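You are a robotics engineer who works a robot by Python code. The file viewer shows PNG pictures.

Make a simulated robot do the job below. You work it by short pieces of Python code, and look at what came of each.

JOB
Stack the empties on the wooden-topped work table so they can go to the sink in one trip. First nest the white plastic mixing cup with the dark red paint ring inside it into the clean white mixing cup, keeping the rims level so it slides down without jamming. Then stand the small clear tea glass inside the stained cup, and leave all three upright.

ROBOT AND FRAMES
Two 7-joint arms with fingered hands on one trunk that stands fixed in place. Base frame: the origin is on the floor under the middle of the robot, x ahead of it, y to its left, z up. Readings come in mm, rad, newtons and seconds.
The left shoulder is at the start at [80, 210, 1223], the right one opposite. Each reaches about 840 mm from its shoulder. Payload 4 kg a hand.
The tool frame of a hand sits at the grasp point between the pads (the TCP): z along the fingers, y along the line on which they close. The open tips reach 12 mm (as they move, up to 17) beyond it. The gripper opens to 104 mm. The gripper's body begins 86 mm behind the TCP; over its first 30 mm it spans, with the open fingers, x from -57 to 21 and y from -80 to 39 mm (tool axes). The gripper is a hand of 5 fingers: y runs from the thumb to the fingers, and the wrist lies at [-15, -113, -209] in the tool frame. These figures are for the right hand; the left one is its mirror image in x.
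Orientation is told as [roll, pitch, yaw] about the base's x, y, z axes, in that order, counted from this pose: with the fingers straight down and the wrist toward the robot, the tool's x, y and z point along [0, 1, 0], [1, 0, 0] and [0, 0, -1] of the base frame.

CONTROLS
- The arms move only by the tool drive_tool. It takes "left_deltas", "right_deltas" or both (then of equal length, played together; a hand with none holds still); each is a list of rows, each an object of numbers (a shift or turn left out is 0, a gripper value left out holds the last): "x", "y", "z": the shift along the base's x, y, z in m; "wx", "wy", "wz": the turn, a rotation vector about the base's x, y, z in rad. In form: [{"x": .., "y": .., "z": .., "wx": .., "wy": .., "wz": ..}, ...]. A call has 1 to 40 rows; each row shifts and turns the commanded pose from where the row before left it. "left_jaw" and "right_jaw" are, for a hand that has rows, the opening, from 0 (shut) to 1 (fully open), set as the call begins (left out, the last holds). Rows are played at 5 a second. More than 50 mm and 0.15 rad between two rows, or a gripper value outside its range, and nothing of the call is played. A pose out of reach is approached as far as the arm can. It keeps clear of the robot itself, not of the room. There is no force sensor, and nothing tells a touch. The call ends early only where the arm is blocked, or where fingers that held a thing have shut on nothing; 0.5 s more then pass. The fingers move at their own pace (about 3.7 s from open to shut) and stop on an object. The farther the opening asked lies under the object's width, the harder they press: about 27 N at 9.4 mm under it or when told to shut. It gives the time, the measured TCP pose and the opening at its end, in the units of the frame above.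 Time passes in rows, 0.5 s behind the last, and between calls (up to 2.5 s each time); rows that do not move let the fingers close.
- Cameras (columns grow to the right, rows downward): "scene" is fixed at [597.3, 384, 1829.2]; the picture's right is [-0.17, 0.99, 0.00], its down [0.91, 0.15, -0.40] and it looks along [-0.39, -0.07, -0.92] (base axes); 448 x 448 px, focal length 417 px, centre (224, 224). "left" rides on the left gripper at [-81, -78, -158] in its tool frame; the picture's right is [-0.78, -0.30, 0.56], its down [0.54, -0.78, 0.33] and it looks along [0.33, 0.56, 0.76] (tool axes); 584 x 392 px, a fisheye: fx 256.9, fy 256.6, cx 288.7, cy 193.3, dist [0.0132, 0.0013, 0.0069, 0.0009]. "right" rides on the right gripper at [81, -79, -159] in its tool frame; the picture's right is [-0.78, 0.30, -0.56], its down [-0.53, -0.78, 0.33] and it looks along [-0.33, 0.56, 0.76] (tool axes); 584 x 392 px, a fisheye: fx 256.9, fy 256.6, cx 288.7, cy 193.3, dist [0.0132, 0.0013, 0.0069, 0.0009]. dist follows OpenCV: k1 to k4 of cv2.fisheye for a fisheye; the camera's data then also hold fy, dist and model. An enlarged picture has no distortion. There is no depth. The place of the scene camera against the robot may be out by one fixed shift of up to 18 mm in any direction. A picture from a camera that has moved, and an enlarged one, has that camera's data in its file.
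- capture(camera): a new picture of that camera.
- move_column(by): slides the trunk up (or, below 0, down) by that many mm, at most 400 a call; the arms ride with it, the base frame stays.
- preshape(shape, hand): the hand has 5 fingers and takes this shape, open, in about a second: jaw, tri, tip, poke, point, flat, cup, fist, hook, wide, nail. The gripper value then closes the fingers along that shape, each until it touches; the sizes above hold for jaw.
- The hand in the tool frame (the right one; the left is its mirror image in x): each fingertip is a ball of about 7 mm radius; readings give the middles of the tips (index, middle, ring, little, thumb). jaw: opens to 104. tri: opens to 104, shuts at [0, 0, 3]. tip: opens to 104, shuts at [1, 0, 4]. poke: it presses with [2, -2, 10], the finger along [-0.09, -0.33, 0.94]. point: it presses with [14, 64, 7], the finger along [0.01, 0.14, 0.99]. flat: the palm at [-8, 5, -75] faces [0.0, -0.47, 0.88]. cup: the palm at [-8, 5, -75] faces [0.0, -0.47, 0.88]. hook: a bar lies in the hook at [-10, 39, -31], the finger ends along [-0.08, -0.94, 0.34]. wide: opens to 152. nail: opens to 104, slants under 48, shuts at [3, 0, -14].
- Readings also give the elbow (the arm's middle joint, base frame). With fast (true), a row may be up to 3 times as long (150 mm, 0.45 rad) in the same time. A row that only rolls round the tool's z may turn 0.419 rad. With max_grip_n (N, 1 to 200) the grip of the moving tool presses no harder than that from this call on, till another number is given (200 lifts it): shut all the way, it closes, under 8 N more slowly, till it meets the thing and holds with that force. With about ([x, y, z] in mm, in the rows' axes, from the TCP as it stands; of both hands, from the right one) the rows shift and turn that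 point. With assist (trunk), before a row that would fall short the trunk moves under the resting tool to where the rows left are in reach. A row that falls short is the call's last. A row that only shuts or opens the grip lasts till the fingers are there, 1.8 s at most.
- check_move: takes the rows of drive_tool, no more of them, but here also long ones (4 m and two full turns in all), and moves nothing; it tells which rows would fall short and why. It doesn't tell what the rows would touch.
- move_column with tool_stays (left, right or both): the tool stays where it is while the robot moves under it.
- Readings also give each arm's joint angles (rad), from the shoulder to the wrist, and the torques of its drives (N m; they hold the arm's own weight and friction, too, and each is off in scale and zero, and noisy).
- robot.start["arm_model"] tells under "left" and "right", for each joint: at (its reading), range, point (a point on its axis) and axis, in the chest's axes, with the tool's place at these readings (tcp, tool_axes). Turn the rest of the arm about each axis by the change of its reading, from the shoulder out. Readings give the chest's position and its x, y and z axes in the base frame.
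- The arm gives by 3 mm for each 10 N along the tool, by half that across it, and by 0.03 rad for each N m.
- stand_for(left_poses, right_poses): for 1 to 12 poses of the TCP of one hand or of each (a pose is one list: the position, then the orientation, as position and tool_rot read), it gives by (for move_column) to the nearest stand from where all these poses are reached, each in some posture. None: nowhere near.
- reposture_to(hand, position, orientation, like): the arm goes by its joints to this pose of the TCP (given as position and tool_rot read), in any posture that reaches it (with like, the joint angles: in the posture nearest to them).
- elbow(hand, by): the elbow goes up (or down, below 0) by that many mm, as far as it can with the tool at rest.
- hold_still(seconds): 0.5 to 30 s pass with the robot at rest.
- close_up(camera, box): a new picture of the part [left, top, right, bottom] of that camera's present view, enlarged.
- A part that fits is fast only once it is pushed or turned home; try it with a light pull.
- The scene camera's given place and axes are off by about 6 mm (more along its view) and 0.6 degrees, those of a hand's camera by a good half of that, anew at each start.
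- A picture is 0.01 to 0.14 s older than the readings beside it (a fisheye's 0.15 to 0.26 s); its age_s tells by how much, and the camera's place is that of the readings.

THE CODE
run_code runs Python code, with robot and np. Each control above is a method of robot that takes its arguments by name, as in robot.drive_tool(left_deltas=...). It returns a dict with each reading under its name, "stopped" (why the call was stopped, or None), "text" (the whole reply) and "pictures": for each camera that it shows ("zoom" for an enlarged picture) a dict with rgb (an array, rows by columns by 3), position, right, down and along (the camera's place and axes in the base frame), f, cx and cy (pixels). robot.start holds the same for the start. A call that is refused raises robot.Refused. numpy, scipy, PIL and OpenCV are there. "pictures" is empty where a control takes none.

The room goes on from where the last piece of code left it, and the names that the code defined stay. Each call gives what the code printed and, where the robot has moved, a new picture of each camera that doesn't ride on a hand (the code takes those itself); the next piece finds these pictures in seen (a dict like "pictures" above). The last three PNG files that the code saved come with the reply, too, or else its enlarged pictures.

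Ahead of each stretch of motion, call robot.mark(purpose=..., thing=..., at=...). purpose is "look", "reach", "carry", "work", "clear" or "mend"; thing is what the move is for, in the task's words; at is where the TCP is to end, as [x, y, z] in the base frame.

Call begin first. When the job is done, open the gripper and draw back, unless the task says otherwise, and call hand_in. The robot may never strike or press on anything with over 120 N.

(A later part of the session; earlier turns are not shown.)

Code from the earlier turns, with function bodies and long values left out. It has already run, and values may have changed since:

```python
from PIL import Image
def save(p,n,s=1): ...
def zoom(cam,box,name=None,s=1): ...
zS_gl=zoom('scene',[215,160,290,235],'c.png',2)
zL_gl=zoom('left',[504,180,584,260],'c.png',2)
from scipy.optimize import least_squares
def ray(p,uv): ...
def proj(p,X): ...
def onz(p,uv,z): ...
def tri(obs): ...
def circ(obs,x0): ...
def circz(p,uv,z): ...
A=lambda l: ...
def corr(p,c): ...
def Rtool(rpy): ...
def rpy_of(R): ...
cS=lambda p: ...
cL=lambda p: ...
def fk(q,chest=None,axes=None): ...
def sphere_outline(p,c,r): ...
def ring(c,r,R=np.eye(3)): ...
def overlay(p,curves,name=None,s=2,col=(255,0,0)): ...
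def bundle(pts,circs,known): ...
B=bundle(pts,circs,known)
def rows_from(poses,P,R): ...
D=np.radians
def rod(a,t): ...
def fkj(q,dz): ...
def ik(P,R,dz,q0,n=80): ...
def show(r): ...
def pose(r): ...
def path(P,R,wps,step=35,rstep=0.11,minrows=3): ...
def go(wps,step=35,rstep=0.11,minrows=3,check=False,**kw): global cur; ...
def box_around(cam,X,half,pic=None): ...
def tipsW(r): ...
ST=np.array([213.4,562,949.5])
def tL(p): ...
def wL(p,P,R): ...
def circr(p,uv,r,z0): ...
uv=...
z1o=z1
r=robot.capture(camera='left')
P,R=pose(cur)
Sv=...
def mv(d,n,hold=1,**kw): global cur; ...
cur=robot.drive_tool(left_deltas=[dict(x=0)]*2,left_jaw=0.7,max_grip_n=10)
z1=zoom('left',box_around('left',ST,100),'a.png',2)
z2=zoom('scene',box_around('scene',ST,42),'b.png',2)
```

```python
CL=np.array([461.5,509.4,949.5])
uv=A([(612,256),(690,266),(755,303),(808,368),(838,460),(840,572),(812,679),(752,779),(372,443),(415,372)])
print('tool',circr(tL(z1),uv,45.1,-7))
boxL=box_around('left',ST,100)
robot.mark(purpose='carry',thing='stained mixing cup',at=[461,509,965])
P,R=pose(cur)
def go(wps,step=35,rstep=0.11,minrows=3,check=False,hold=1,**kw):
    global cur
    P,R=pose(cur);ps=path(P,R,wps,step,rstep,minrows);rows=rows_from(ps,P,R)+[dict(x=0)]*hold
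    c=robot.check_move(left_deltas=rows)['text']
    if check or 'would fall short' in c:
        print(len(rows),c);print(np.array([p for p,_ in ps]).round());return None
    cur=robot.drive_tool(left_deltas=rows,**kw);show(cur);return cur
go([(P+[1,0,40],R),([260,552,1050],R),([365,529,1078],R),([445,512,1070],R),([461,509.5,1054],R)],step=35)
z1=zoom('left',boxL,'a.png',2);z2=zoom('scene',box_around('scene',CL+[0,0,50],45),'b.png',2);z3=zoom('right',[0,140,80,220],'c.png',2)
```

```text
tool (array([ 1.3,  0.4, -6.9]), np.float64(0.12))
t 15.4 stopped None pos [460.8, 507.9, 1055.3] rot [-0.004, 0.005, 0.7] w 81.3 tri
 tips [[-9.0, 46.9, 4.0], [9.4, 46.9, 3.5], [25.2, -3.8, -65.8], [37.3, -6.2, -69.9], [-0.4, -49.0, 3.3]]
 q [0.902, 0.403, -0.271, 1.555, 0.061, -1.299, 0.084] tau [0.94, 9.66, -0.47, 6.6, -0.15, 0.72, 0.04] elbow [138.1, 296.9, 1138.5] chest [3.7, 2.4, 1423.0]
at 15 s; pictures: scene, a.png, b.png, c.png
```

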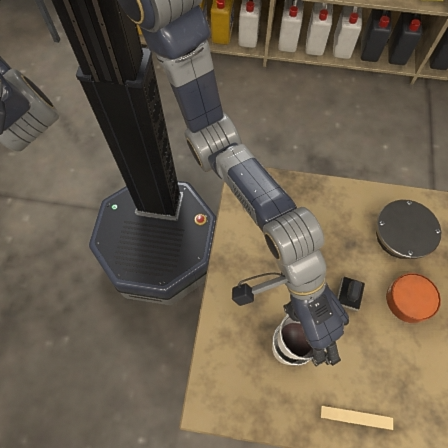

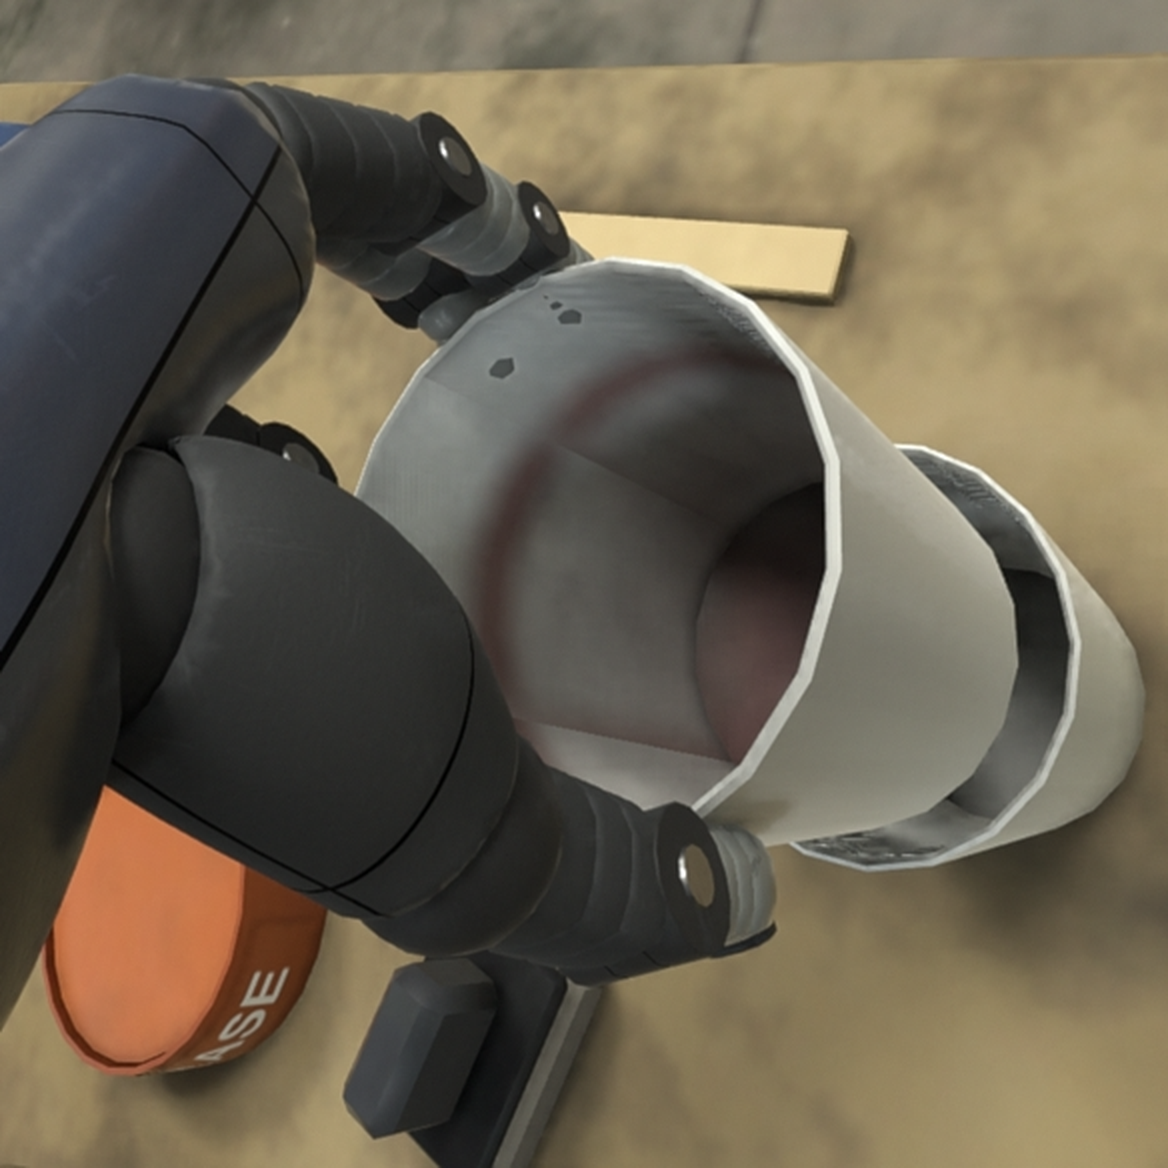

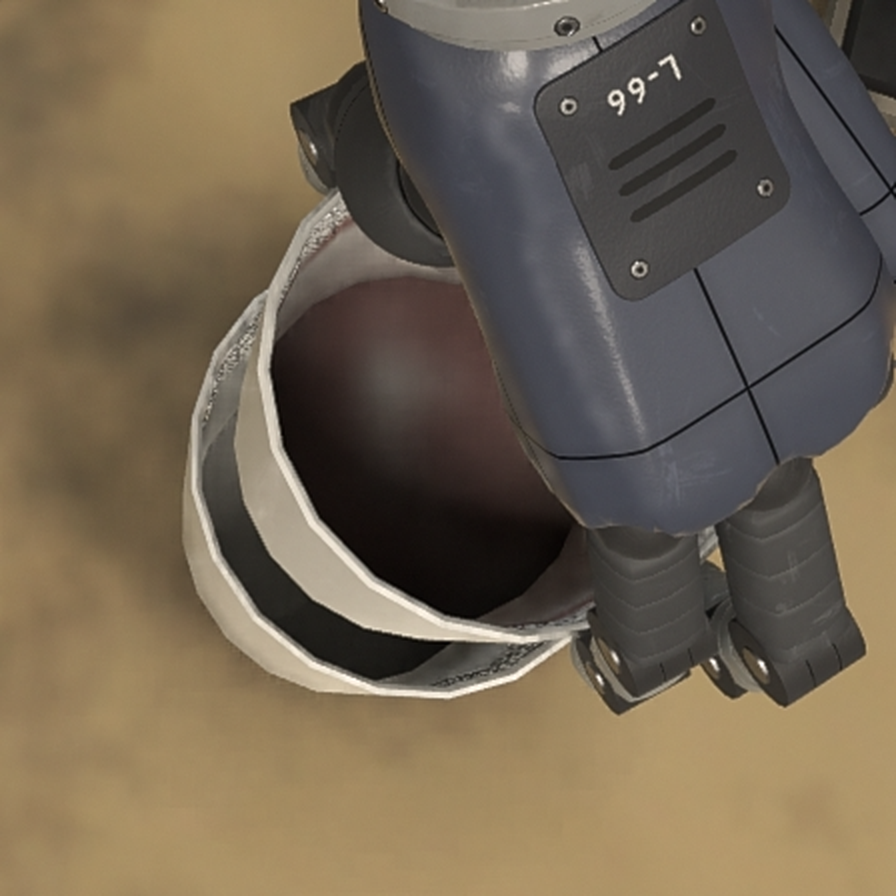

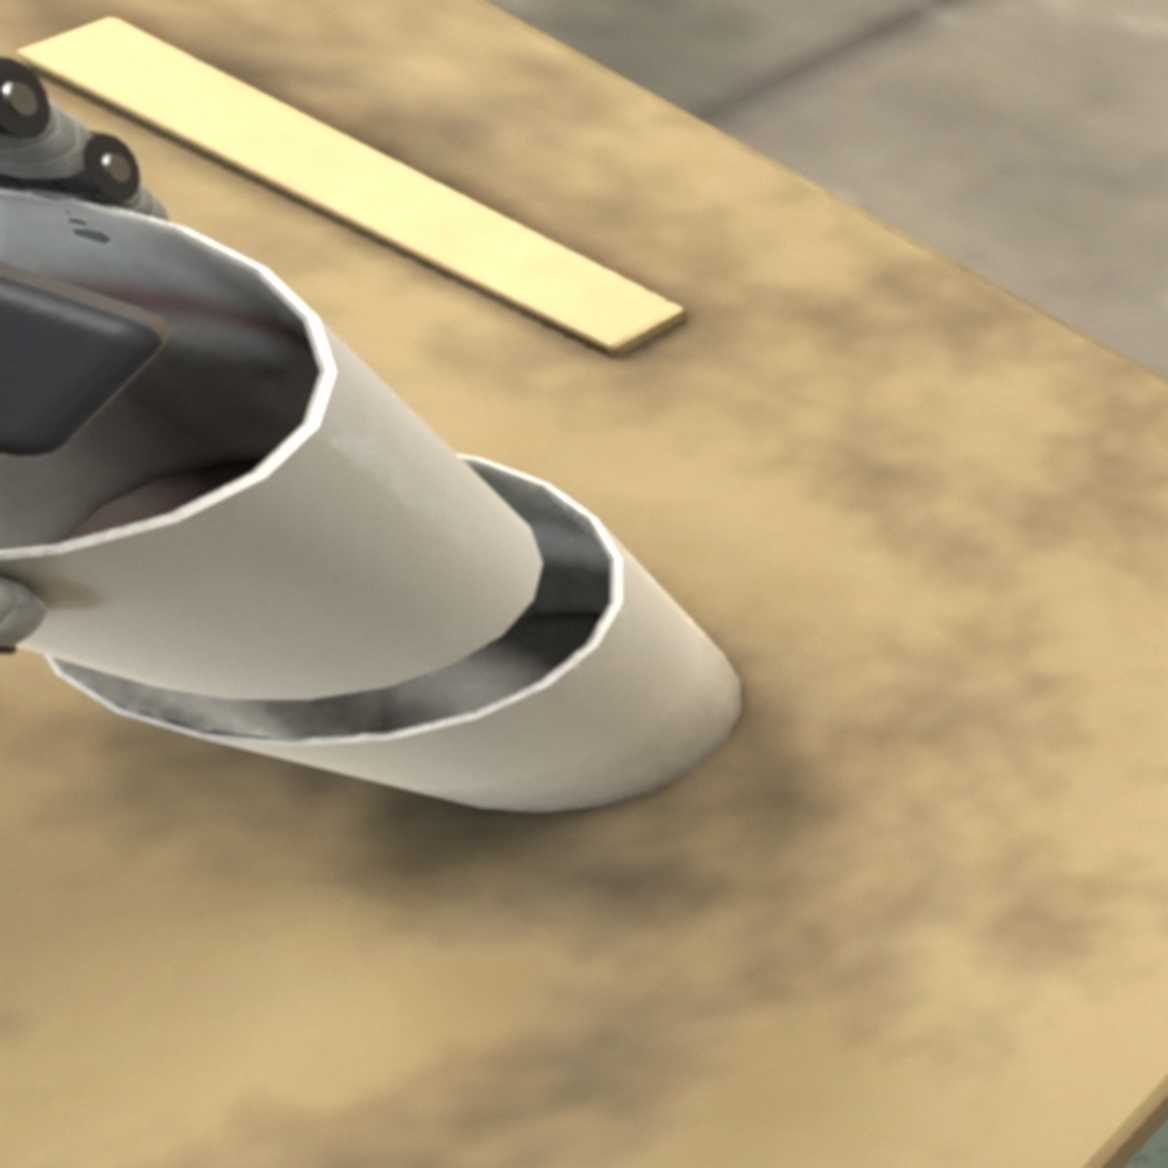

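```python
cR=lambda p:corr(p,B['R'])
P,R=pose(cur)
views={'L':(wL(z1,P,R),dict(top=uv,bot=A([(992,550),(1014,604),(1018,663),(1005,723),(973,775),(926,813)]),
  crim=A([(916,444),(978,468),(1031,514),(1066,573),(1081,643),(1075,715),(1047,783),(1000,835),(938,866),(868,869),(800,849)]),cbot=A([(1133,640),(1145,690),(1141,739),(1123,781),(1091,810)]))),
 'S':(cS(z2),dict(top=A([(303,221),(269,290),(258,369),(271,449),(305,524),(362,585),(437,627),(521,643)]),bot=A([(235,447),(243,505),(269,557),(311,600),(363,628)]),
  crim=A([(255,297),(216,349),(194,415),(193,486),(210,555),(249,618),(307,663),(376,690),(448,697),(517,678)]),cbot=A([(183,533),(198,588),(227,637),(269,672),(320,691)]))),
 'R':(cR(z3),dict(top=A([(180,225),(266,267),(321,317),(337,371),(320,427),(267,478),(182,520),(75,548)]),bot=A([(530,525),(543,562),(535,600),(502,636),(450,666),(385,688),(310,699),(225,698)]),
  crim=A([(478,457),(550,484),(598,520),(622,560),(622,605),(598,648),(548,688),(478,718),(392,738),(297,744),(205,736),(120,713),(57,674)]),cbot=A([(741,685),(740,715),(720,745),(680,777),(630,800),(570,811),(505,811)])))}
for k,(p,d) in views.items():
    print(k,[(n,circz(p,d[n],z)[0].tolist()) for n,z in (('top',1062),('bot',962.5),('crim',949.5),('cbot',850))])
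for n,z,r in (('top',1062,45),('bot',962.5,36),('crim',949.5,45),('cbot',850,36)):
    print(n,circ([(p,d[n]) for p,d in views.values()],[461,509,z,r]))
print('tool',circr(tL(z1),uv,45.1,-7),circz(tL(z1),views['L'][1]['bot'],93))
```

```text
L [('top', [460.4, 509.2, 45.0]), ('bot', [459.5, 508.1, 36.4]), ('crim', [460.6, 508.0, 44.5]), ('cbot', [461.4, 509.7, 36.7])]
S [('top', [461.3, 508.9, 44.8]), ('bot', [462.2, 506.2, 34.1]), ('crim', [461.4, 509.3, 44.9]), ('cbot', [462.1, 509.7, 35.7])]
R [('top', [462.2, 511.5, 44.4]), ('bot', [460.7, 509.8, 36.1]), ('crim', [461.7, 509.7, 44.9]), ('cbot', [461.4, 509.6, 36.1])]
top (array([ 461.8,  507.4, 1064.9,   43.6]), np.float64(0.83))
bot (array([460.2, 506.9, 968.9,  36.7]), np.float64(0.44))
crim (array([461.3, 508.9, 950.3,  44.9]), np.float64(0.54))
cbot (array([461.3, 509.5, 850.8,  36.4]), np.float64(0.32))
tool (array([ 1.3,  0.4, -6.9]), np.float64(0.12)) (array([ 1.4, -0.4, 36.4]), np.float64(0.05))
at 15 s; pictures: none, as the robot has not moved
```

```python
za,zb,zc=z1,z2,z3
boxS=box_around('scene',CL+[0,0,50],45)
mv([0.3,-0.4,-83],9)
z1=zoom('left',boxL,'a.png',2);z2=zoom('scene',boxS,'b.png',2);z3=zoom('right',[0,140,80,220],'c.png',2)
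```

```text
t 17.5 stopped None pos [463.5, 508.3, 978.1] rot [-0.003, -0.006, 0.698] w 79.3 tri
 tips [[-8.6, 45.9, 4.0], [9.3, 45.0, 3.7], [25.2, -3.8, -65.8], [37.3, -6.2, -69.9], [-0.4, -49.0, 3.3]]
 q [0.894, 0.323, -0.262, 1.374, 0.044, -1.035, 0.073] tau [1.26, 5.24, -0.23, 3.13, -0.61, 0.11, -0.03] elbow [122.7, 273.5, 1135.2] chest [1.7, -0.3, 1423.4]
at 18 s; pictures: scene, a.png, b.png, c.png
```

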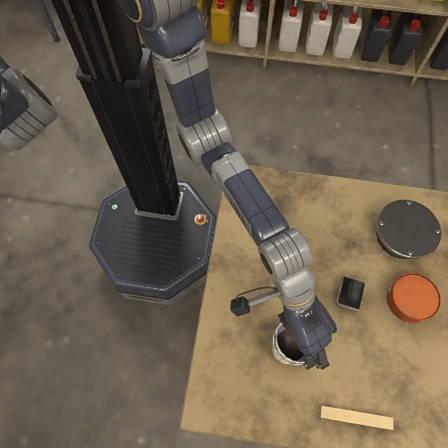

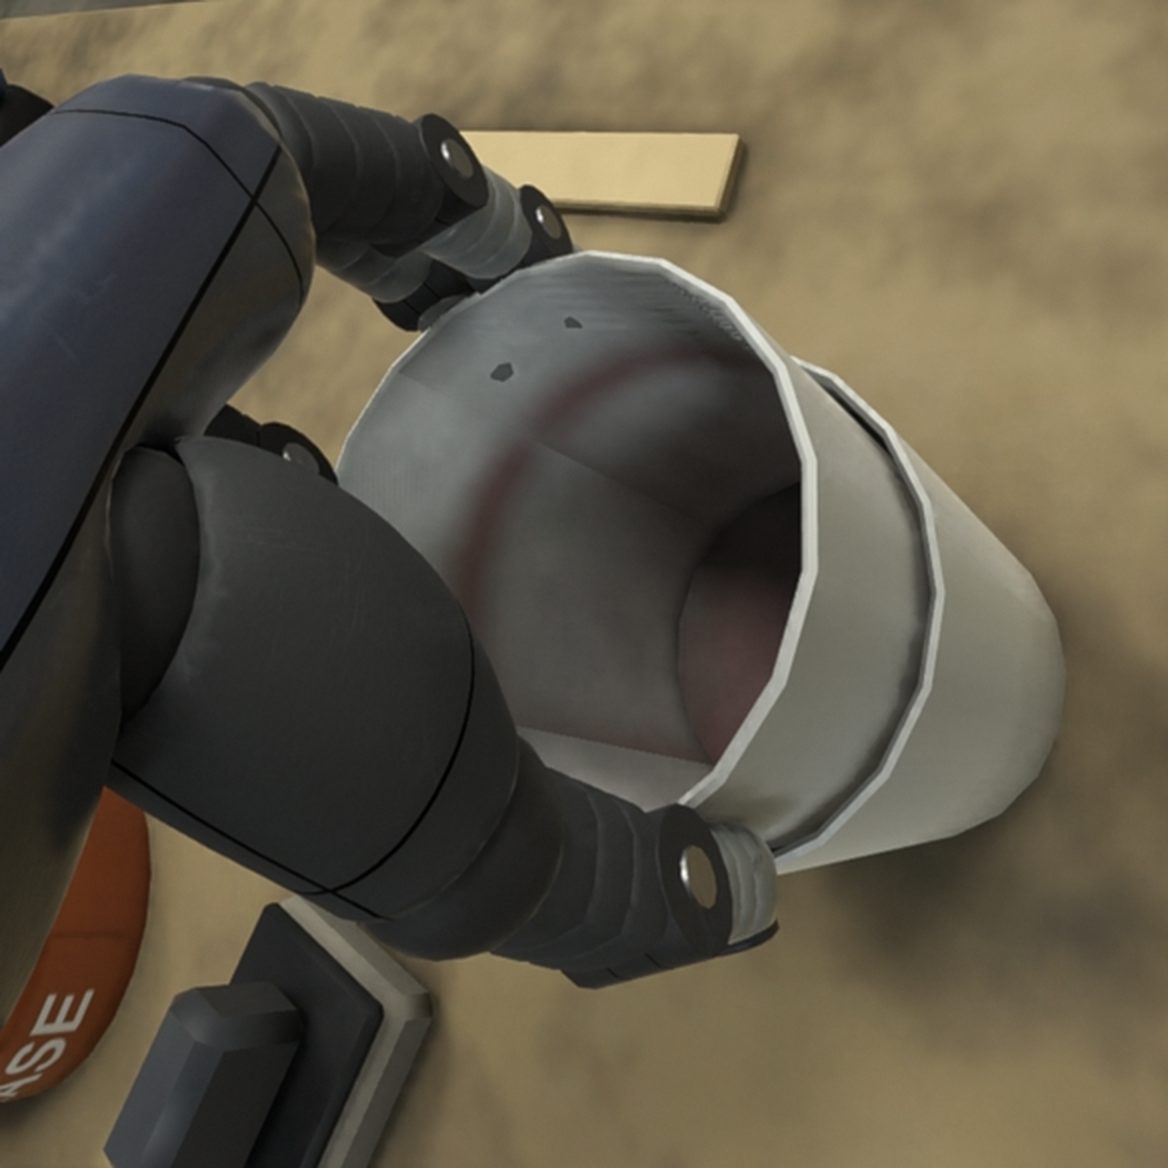

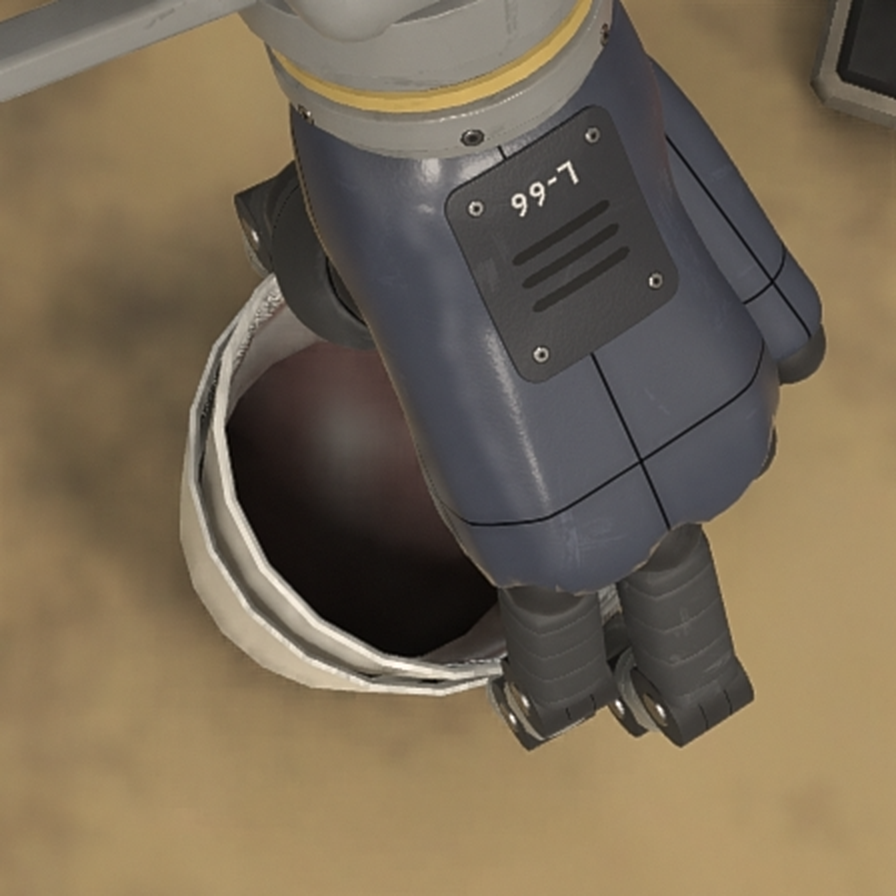

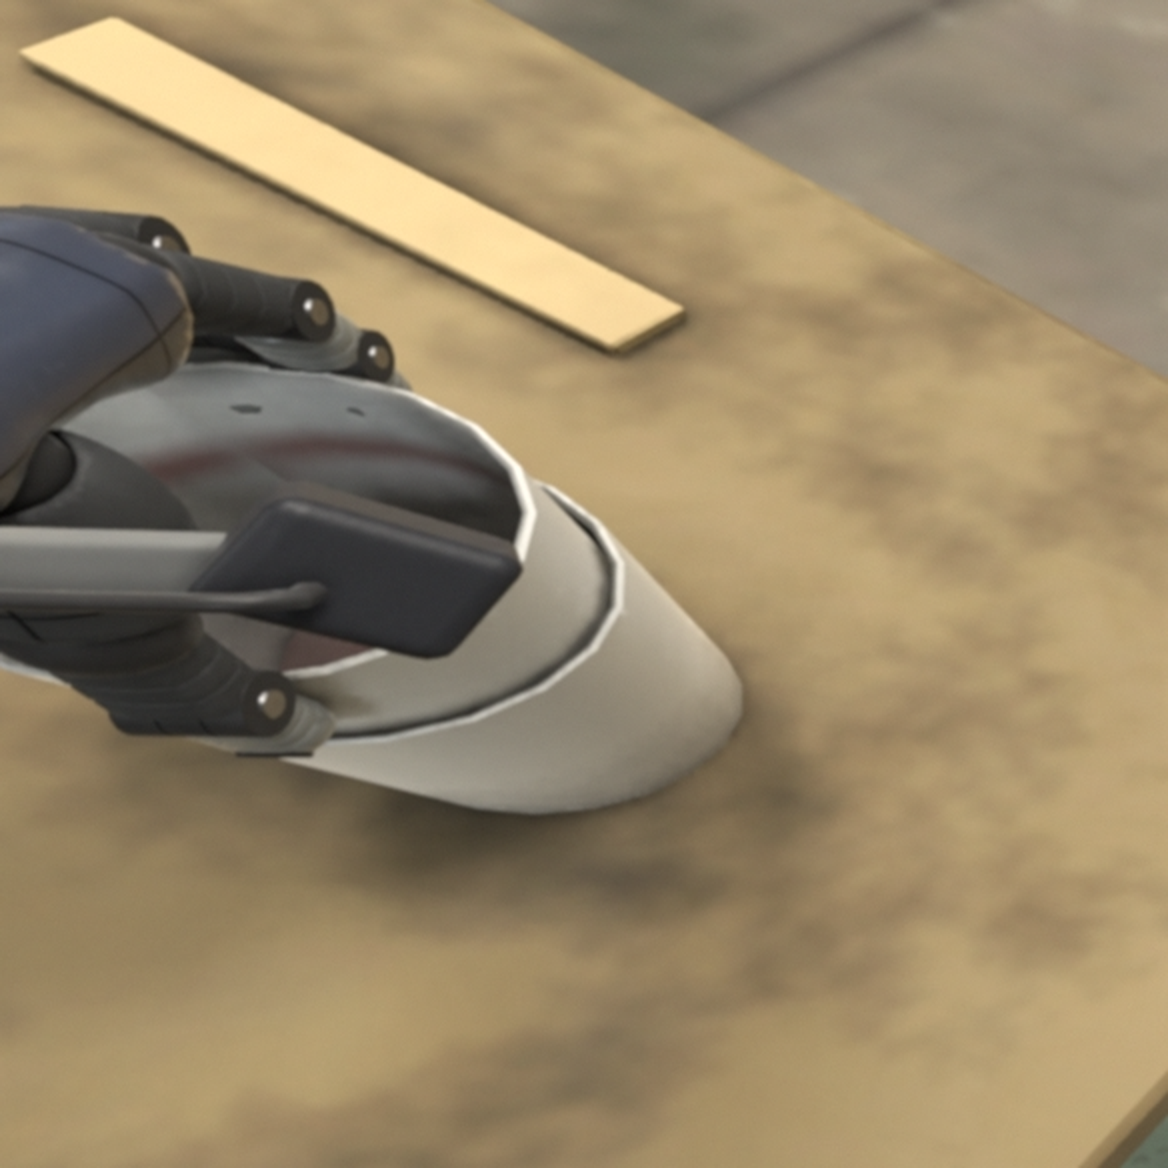

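```python
P,R=pose(cur)
views={'L':(wL(z1,P,R),dict(top=A([(588,250),(664,259),(731,296),(783,362),(816,458),(817,571),(790,681),(730,780),(347,441),(391,369)]),
  crim=A([(828,371),(888,424),(929,499),(944,590),(933,688),(892,778),(829,843)]),cbot=A([(1033,575),(1058,623),(1066,678),(1058,733),(1035,781),(998,816),(950,837)]))),
 'S':(cS(z2),dict(top=A([(256,291),(224,354),(213,428),(224,502),(256,569),(309,625),(377,664),(454,679)]),
  crim=A([(214,347),(192,413),(190,485),(208,554),(246,616),(304,662),(373,689),(445,696)]),cbot=A([(181,533),(197,588),(226,637),(268,672),(320,690)]))),
 'R':(cR(z3),dict(top=A([(230,362),(320,370),(406,390),(476,423),(520,465),(536,513),(325,672)]),
  crim=A([(552,484),(600,520),(623,562),(622,606),(598,649),(548,689),(478,719),(392,739)]),cbot=A([(742,685),(742,715),(721,746),(681,778),(630,801),(570,812),(505,812)])))}
for k,(p,d) in views.items():
    print(k,[(n,circz(p,d[n],z)[0].tolist()) for n,z in (('top',989),('crim',949.5),('cbot',850))])
for n,z,r in (('top',989,45),('crim',949.5,45),('cbot',850,36)):
    print(n,circ([(p,d[n]) for p,d in views.values()],[461,509,z,r]))
d=views['L'][1]
print('tool',circr(tL(z1),d['top'],45.1,-7),circr(tL(z1),d['crim'],45.1,30),circz(tL(z1),d['cbot'],128))
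def circ3(p,uv,r,c0):
    def f(x):
        n=np.array([x[3],x[4],1]);n/=np.linalg.norm(n);dd=ray(p,uv);t=((x[:3]-p['position'])@n)/(dd@n)
        return np.linalg.norm(p['position']+dd*t[:,None]-x[:3],axis=1)-r
    s=least_squares(f,[*c0,0,0]);return s.x[:3].round(1),np.degrees(s.x[3:]).round(1),np.std(s.fun).round(2)
print(circ3(views['L'][0],d['top'],45.1,[461,509,989]))
for n,z in (('top',989),('crim',949.5)):
    X=onz(views['S'][0],views['S'][1][n],z);print(n,(np.degrees(np.arctan2(X[:,1]-509,X[:,0]-461.3))%18).round(1))
```

```text
L [('top', [461.8, 510.9, 45.5]), ('crim', [460.9, 508.4, 44.9]), ('cbot', [461.8, 509.6, 36.3])]
S [('top', [461.4, 509.1, 44.6]), ('crim', [461.6, 508.5, 44.6]), ('cbot', [462.0, 509.2, 35.7])]
R [('top', [461.8, 512.8, 45.0]), ('crim', [460.7, 510.4, 45.4]), ('cbot', [460.4, 510.2, 36.4])]
top (array([461.8, 508.9, 992.2,  44.5]), np.float64(0.58))
crim (array([460.9, 508.7, 951.4,  45.2]), np.float64(0.47))
cbot (array([461.1, 509.9, 851.2,  36.8]), np.float64(0.41))
tool (array([  2.4,  -0.1, -11.9]), np.float64(0.13)) (array([ 2.3, -1.5, 29.9]), np.float64(0.1)) (array([ 2.4, -1.3, 36.3]), np.float64(0.1))
(array([461.2, 508.8, 992. ]), array([-0.2,  0.9]), np.float64(0.07))
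top [5.8 5.9 6.6 6.7 6.3 6.4 7.  8. ]
crim [13.6 13.7 14.  13.7 13.3 13.3 13.8 14.2]
at 18 s; pictures: none, as the robot has not moved
```

```python
Pa=np.array([460.8,507.9,1055.3]);Ra=Rtool([-0.004,0.005,0.7])
for n,l,s,r in [('pip',(458,159),(520,701),(315,310)),('dip',(549,220),(510,719),(377,355)),('thip',(699,877),(251,238),(271,703)),('mpip',None,(656,709),(165,247)),('mdip',None,(617,707),None)]:
    ob=[(p,A(u)) for p,u in ((wL(z1,P,R),l),(cS(z2),s),(cR(z3),r)) if u]
    if len(ob)>1:
        X,e=tri(ob);print(n,((X-P)@R).round(1),np.round(e,1))
def onx(p,uv,x):
    d=ray(p,uv);t=(x-p['position'][0])/d[:,0];return (p['position']+d*t[:,None]).round(1)
print('81:',onx(tL(za),A((455,155)),-18),onx(tL(za),A((545,217)),-17),onx(tL(za),A((697,876)),-10.5))
print('104:',onx(tL(z1o),A((322,100)),-18),onx(tL(z1o),A((405,133)),-17),onx(tL(z1o),A((586,866)),-10.5))
zS_g2=zoom('scene',[227,172,279,224],'a.png',2)
im=Image.fromarray(zS_gl['rgb'].astype(np.uint8)).crop((130,110,330,340)).resize((1000,1150),Image.LANCZOS)
from PIL import ImageOps
ImageOps.autocontrast(im,cutoff=0.3).save('b.png')
im=Image.fromarray(zL_gl['rgb'].astype(np.uint8)).crop((384,10,584,130)).resize((1200,720),Image.LANCZOS);ImageOps.autocontrast(im,cutoff=(8,0.1)).save('c.png')
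```

```text
pip [-18.1  45.9 -37.6] [1.1 0.8 1.8]
dip [-16.6  48.1 -12.7] [1.1 0.6 1.7]
thip [ -9.2 -51.7 -19.3] [1.  0.8 1.6]
mpip [  1.1  59.2 -43.2] [0.7 0.7]
81: [[-18.   47.1 -36.2]] [[-17.   48.4 -12.2]] [[-10.5 -52.  -20.1]]
104: [[-18.   44.5 -36.5]] [[-17.   52.3 -12.8]] [[-10.5 -54.1 -18.8]]
at 18 s; pictures: a.png, b.png, c.png
```

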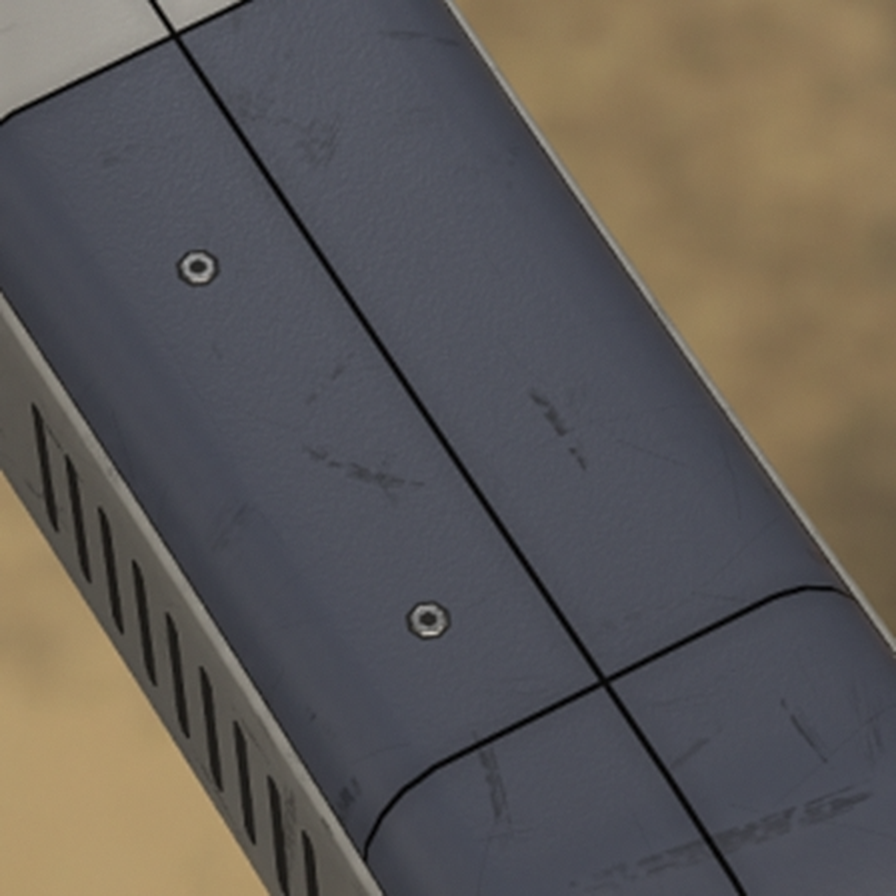

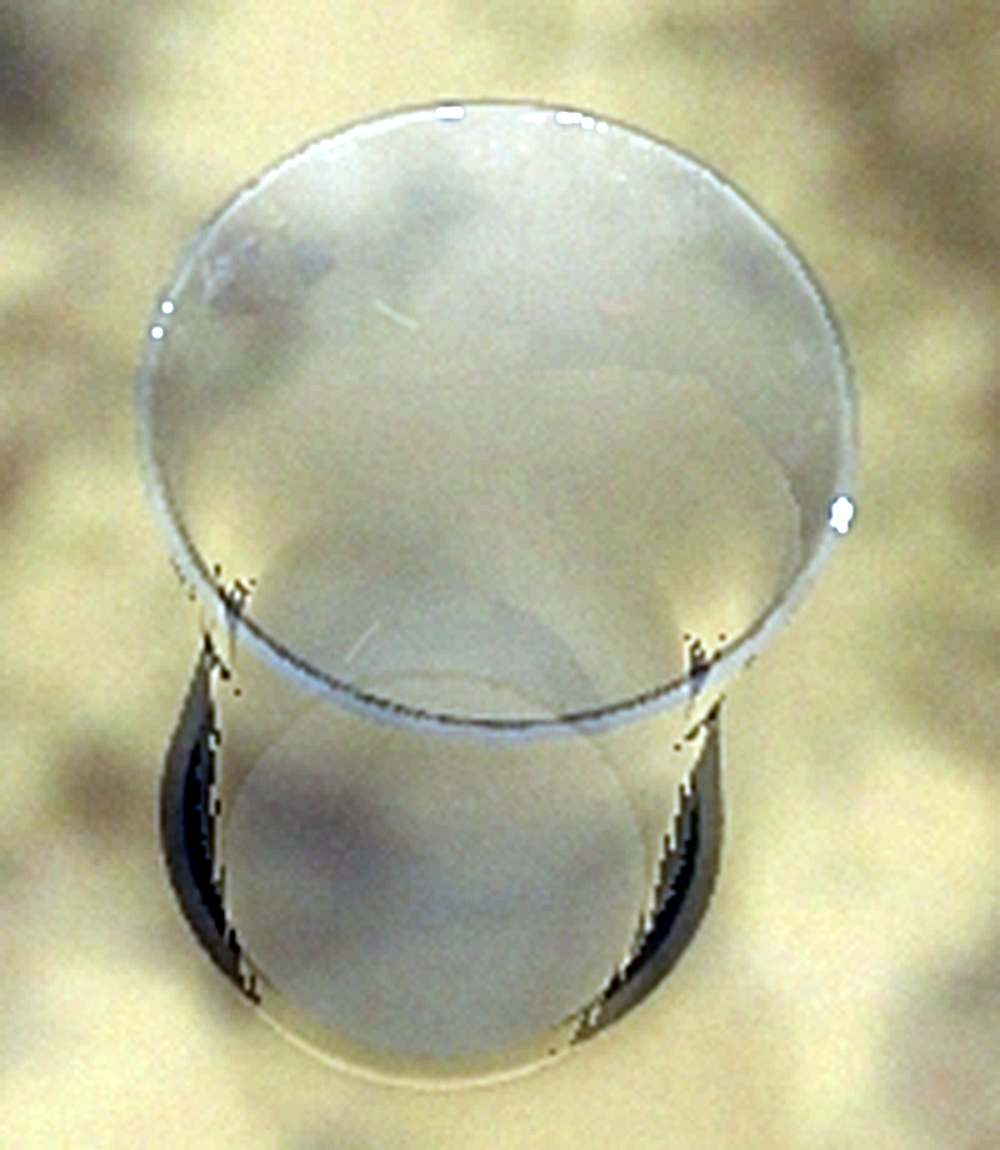

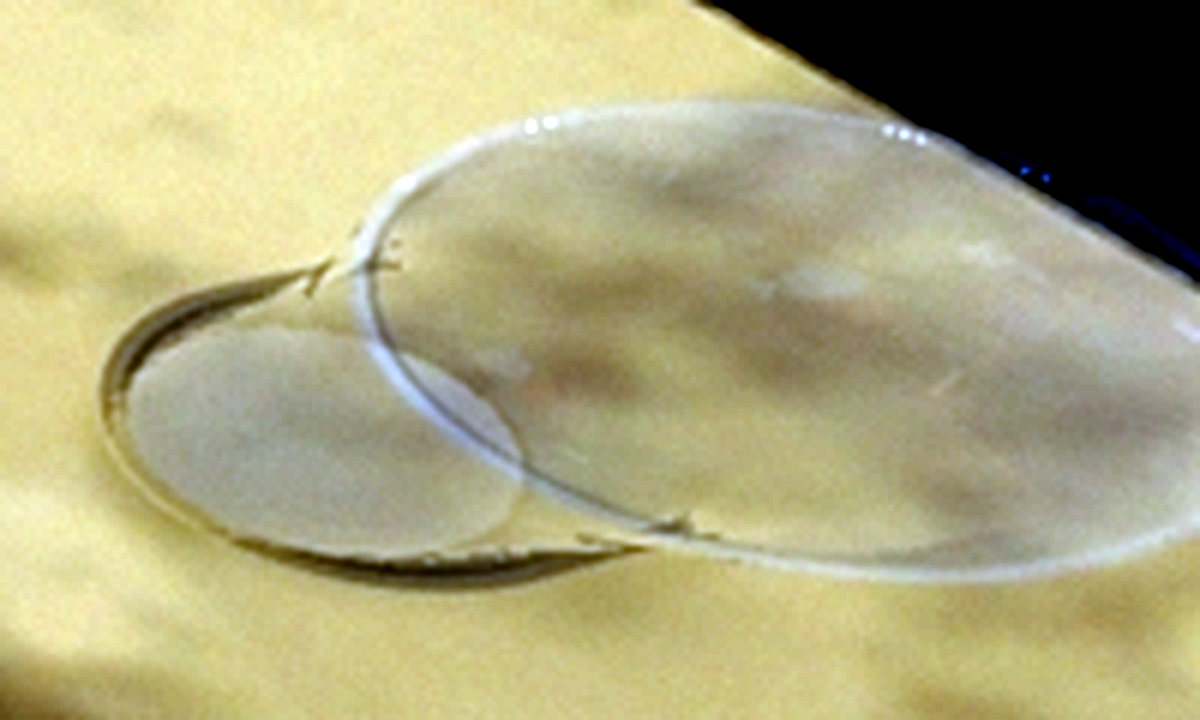

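```python
GL=B['gl'][:3].copy()
fS=lambda l:np.array(l,float)/5+[130,110];fL=lambda l:np.array(l,float)/6+[384,10]
gS=cS(zS_gl);gL=cL(zL_gl)
rimS=fS([(490,98),(640,125),(780,222),(858,420),(820,560),(650,718),(500,742),(330,708),(165,540),(135,400),(200,228),(340,127)])
rimL=fL([(350,280),(400,182),(520,120),(700,100),(900,122),(1150,550),(950,583),(750,563),(520,480),(400,390)])
print('rim',circ([(gS,rimS),(gL,rimL)],[129,383,934,28]))
print('floor',circ([(gS,fS([(225,830),(290,725),(440,670),(570,718),(645,830),(440,1058),(320,1025)])),(gL,fL([(128,400),(180,345),(270,325),(450,372),(522,470),(490,530),(380,555),(250,530),(160,470)]))],[129,383,855,18]))
def sil(p,uv,c):
    out=[]
    for d in ray(p,uv):
        zs=np.linspace(850,934,22);X=p['position']+np.outer((zs-p['position'][2])/d[2],d);out.append(np.linalg.norm(X[:,:2]-c[:2],axis=1))
    return zs-850,np.array(out).min(0)
a=fS([(140,450),(155,520),(178,580),(205,640),(185,700),(168,760),(160,820),(170,890),(200,950),(255,1015),(340,1070),(440,1090)])
b=fS([(850,490),(815,570),(770,635),(722,700),(722,760),(724,830),(708,900),(670,970),(590,1042),(520,1078)])
c=fL([(380,205),(355,232),(330,258),(270,275),(190,293),(125,335),(100,395),(125,470),(230,545),(340,582),(450,592),(560,573),(640,550),(750,565)])
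for p,u in ((gS,a),(gS,b),(gL,c)): print(sil(p,u,GL)[1].round(1))
print(sil(gS,a,GL)[0])
qn=cur['left_joint angles']
for n,c,z,pit,off in (('glU',GL,975,-15,27),('gl',GL,926,-15,27),('glUU',GL+[40,15,0],1040,-15,27),('clU',CL,1085,-15,27),('cl',CL,976,-6,17)):
    s=''
    for yaw in (-90,-70,-50,-30,-15,0,15,30,45,60):
        p=np.r_[c[:2]-off*np.array([np.cos(D(yaw)),np.sin(D(yaw))]),z]
        q,e,m,_=ik(p,Rtool([0,D(pit),D(yaw)]),200,qn,120);s+=f' {yaw}:'+(f'{m.min():.2f}j{m.argmin()+1}' if e<.005 else '  --  ')
    print(n.ljust(4),s)
```

```text
rim (array([129.3, 382.3, 933.5,  28.9]), np.float64(0.2))
floor (array([129.8, 382.6, 851.9,  18.1]), np.float64(0.27))
[21.1 22.6 23.9 23.8 23.5 23.1 22.9 22.3 21.9 21.7 21.7 21.8 22.1 22.6
 23.3 24.1 25.1 26.1 26.9 27.8 28.6 29. ]
[21.  22.3 23.4 23.9 23.5 23.  22.7 22.5 22.  21.7 21.5 21.6 21.8 22.2
 22.8 23.5 24.4 25.3 25.9 26.7 27.6 28.2]
[20.2 21.8 23.1 23.5 23.  22.8 22.5 21.9 21.5 21.2 21.1 21.3 21.6 22.1
 22.7 23.5 24.5 25.4 26.1 27.  27.8 28.6]
[ 0.  4.  8. 12. 16. 20. 24. 28. 32. 36. 40. 44. 48. 52. 56. 60. 64. 68.
 72. 76. 80. 84.]
glU   -90:  --   -70:  --   -50:  --   -30:  --   -15:0.48j2 0:0.52j2 15:0.53j2 30:0.44j2 45:0.30j2 60:0.04j2
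gl    -90:  --   -70:  --   -50:  --   -30:  --   -15:0.49j6 0:0.58j6 15:0.58j2 30:0.48j2 45:0.05j2 60:0.14j2
glUU  -90:0.03j1 -70:  --   -50:  --   -30:  --   -15:  --   0:0.53j2 15:0.52j4 30:0.42j4 45:0.28j2 60:0.10j2
clU   -90:  --   -70:  --   -50:0.40j6 -30:0.44j6 -15:0.50j6 0:0.63j6 15:0.79j6 30:0.78j4 45:0.75j4 60:0.80j4
cl    -90:  --   -70:  --   -50:0.41j4 -30:0.60j6 -15:0.69j6 0:0.83j6 15:0.92j1 30:0.98j1 45:1.06j1 60:0.98j6
at 18 s; pictures: none, as the robot has not moved
```

```python
robot.mark(purpose='clear',thing='stained mixing cup',at=[458,507,1025])
rows=[dict(z=.003),dict(z=.002),dict(z=0),dict(z=.003),dict(z=.009),dict(z=.014),dict(z=.014,x=-.001),dict(z=.008,x=-.002,y=-.001)]
cur=robot.drive_tool(left_deltas=rows,left_jaw=1.0);show(cur)
z1=zoom('left',boxL,'a.png',2);z2=zoom('scene',boxS,'b.png',2);z3=zoom('right',[0,140,80,220],'c.png',2)
yg=20;Rg=Rtool([0,D(-13),D(yg)]);ug=np.array([np.cos(D(yg)),np.sin(D(yg)),0])
GL=np.array([129.3,382.5,933.5])
Pg=GL-25*ug+[0,0,-8]-Rg@[0,-.5,3.3];print(Pg)
Rmid=Rtool([0,D(-8),D(28)])
wps=[([300,440,1040],Rmid),(Pg+[45,16,78],Rg),(Pg+[0,0,36],Rg)]
go(wps,check=True)
```

```text
t 19.5 stopped None pos [458.6, 508.1, 1024.2] rot [-0.003, 0.002, 0.697] w 103.9 tri
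 tips [[-7.6, 59.3, 3.2], [8.2, 58.8, 4.3], [24.9, -7.1, -55.0], [35.2, -7.7, -62.3], [0.4, -60.0, 1.6]]
 q [0.892, 0.353, -0.248, 1.504, 0.051, -1.201, 0.066] tau [1.31, 9.73, -0.39, 7.09, -0.12, 0.56, 0.02] elbow [127.8, 281.2, 1134.9] chest [2.8, 2.2, 1423.1]
[105.56791867 373.8622288  928.82789674]
16 every row is in reach
left fingertips at the last pose, as now bent (base frame): [[163.0, 386.0, 975.0], [158.0, 401.0, 974.0], [79.0, 390.0, 1017.0], [73.0, 399.0, 1023.0], [51.0, 353.0, 949.0]]
[[ 451.  505. 1026.]
 [ 436.  497. 1030.]
 [ 413.  487. 1034.]
 [ 383.  474. 1037.]
 [ 353.  461. 1039.]
 [ 322.  449. 1040.]
 [ 292.  437. 1040.]
 [ 260.  426. 1037.]
 [ 228.  415. 1031.]
 [ 196.  405. 1023.]
 [ 166.  395. 1013.]
 [ 140.  386. 1001.]
 [ 122.  380.  984.]
 [ 111.  376.  971.]
 [ 106.  374.  965.]]
at 20 s; pictures: scene, a.png, b.png, c.png
```

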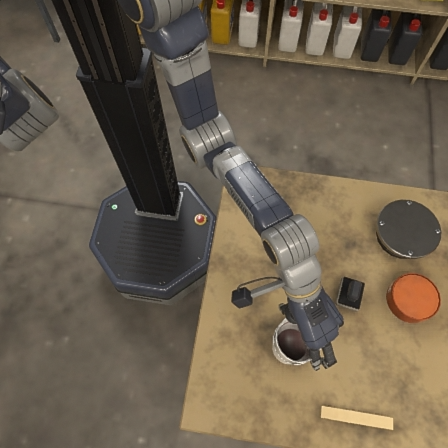

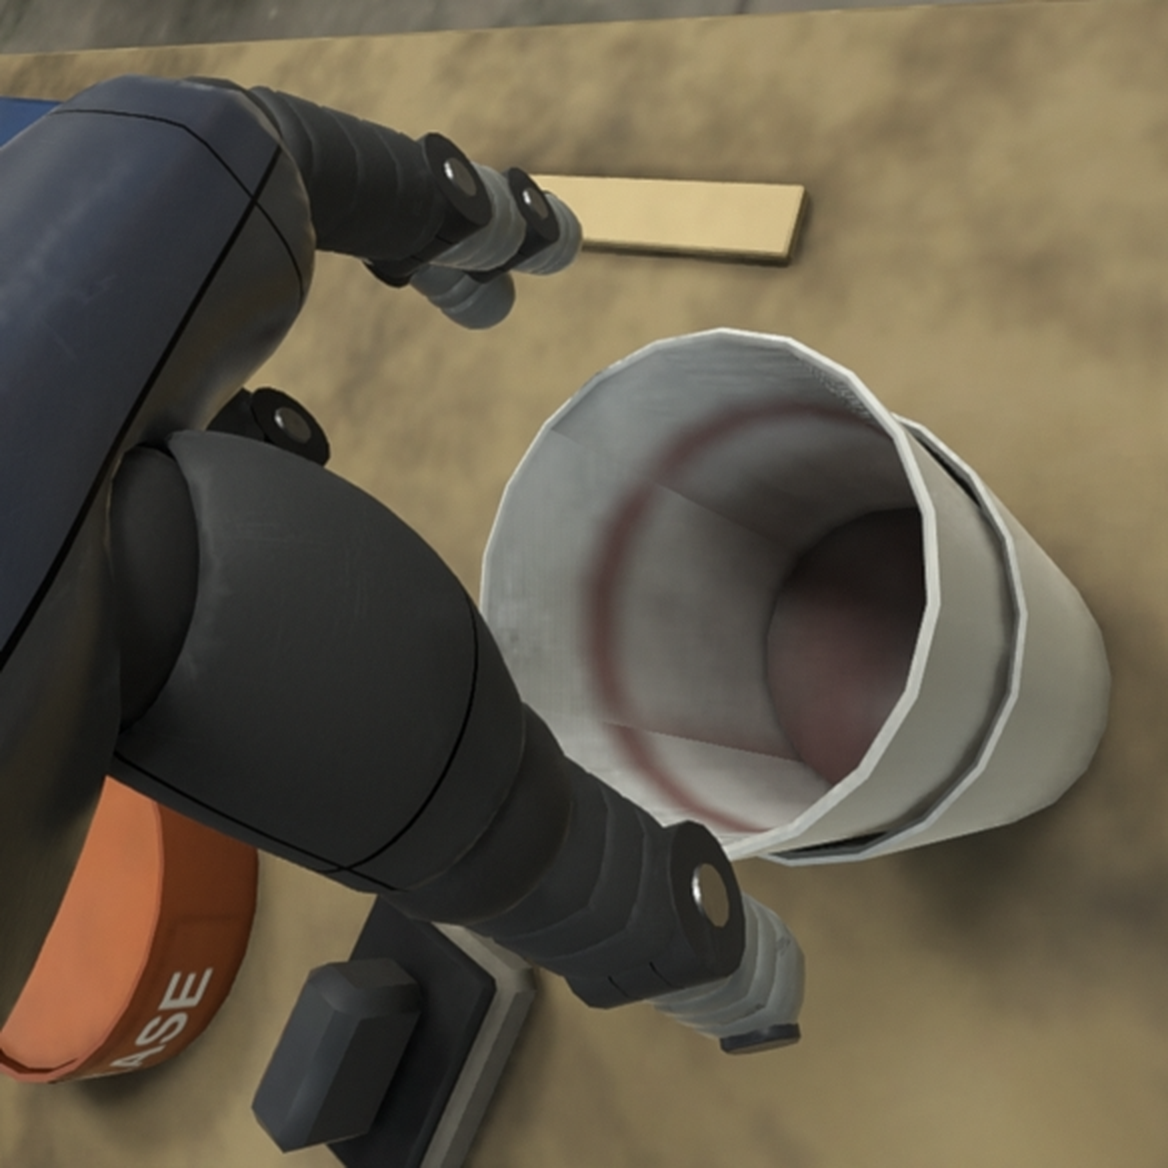

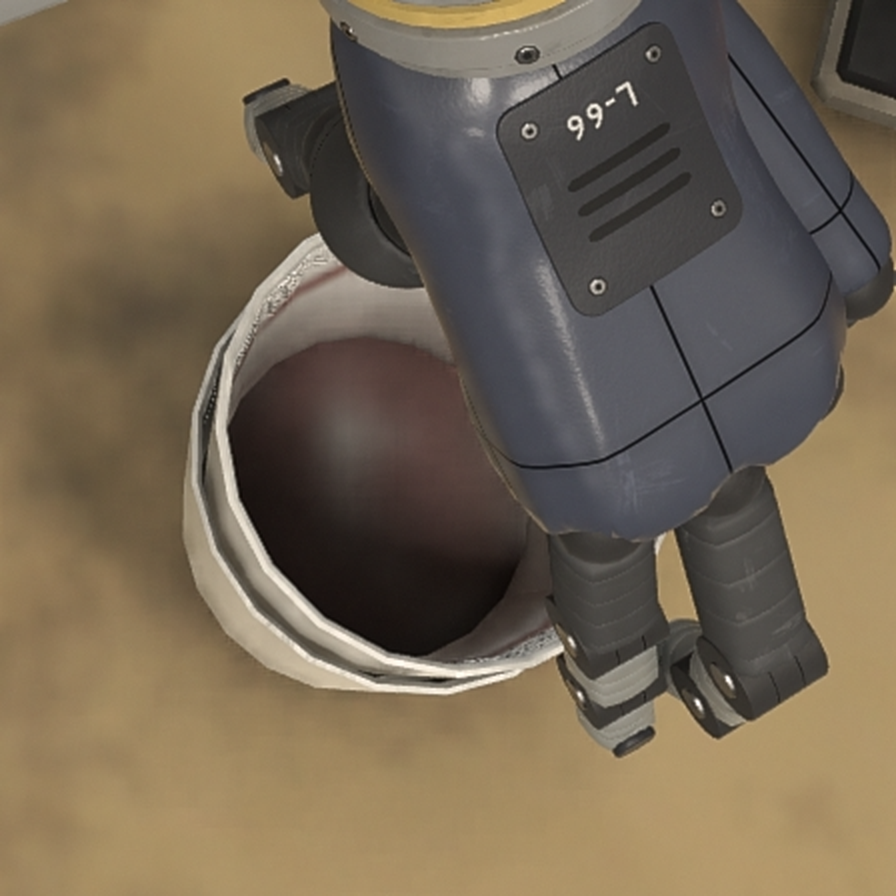

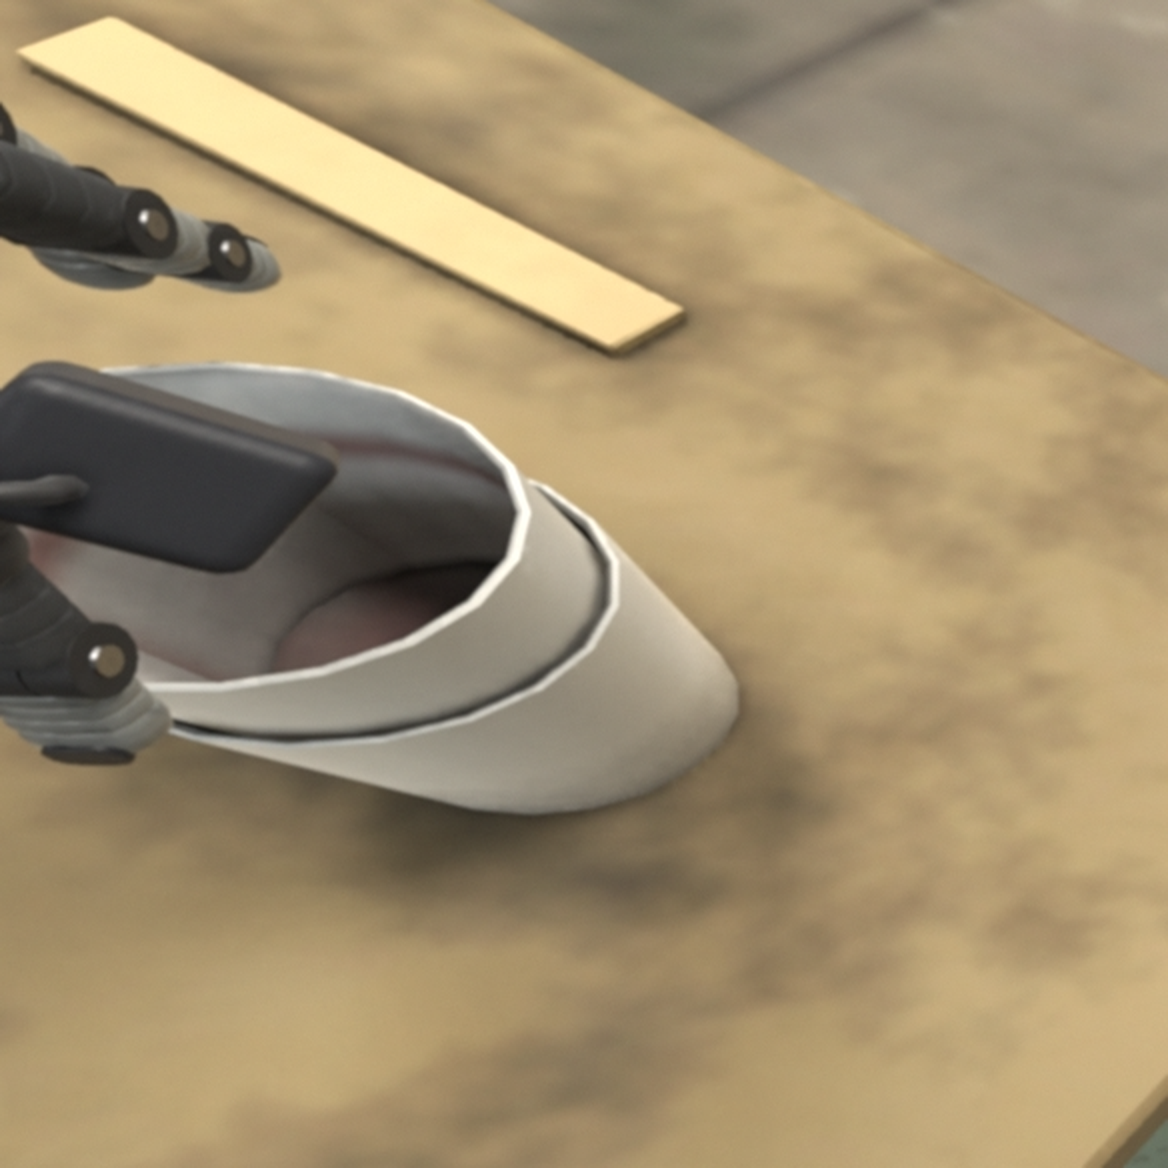

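```python
stackviews=(z1,z2,z3,pose(cur))
robot.mark(purpose='reach',thing='tea glass',at=[float(round(x)) for x in Pg])
wps=[([300,440,1040],Rmid),(Pg+[38,14,72],Rg),(Pg+[0,0,27],Rg)]
go(wps,left_jaw=0.19)
boxG=box_around('left',GL,70)
z1=zoom('left',boxG);z2=zoom('scene',box_around('scene',GL,38))
P,R=pose(cur)
save(z1,'a.png',2);save(z2,'b.png',2)
overlay(wL(z1,P,R),[ring(GL,28.8)]+[sphere_outline(wL(z1,P,R),t,7) for t in tipsW(cur)[[0,1,4]]],'c.png',1.5)
```

```text
t 23.1 stopped None pos [105.0, 373.8, 956.4] rot [0.0, -0.229, 0.352] w 18.8 tri
 tips [[-8.4, 17.0, 4.0], [7.8, 16.2, 3.4], [24.8, -6.9, -55.9], [35.2, -7.7, -62.3], [0.4, -18.7, 3.1]]
 q [1.326, -0.508, 0.62, 1.81, 1.173, -1.468, -1.719] tau [1.23, -1.36, -0.8, 6.53, 0.79, -0.23, 0.07] elbow [53.8, 50.7, 1170.4] chest [1.9, 1.0, 1424.1]
at 23 s; pictures: scene, a.png, b.png, c.png
```

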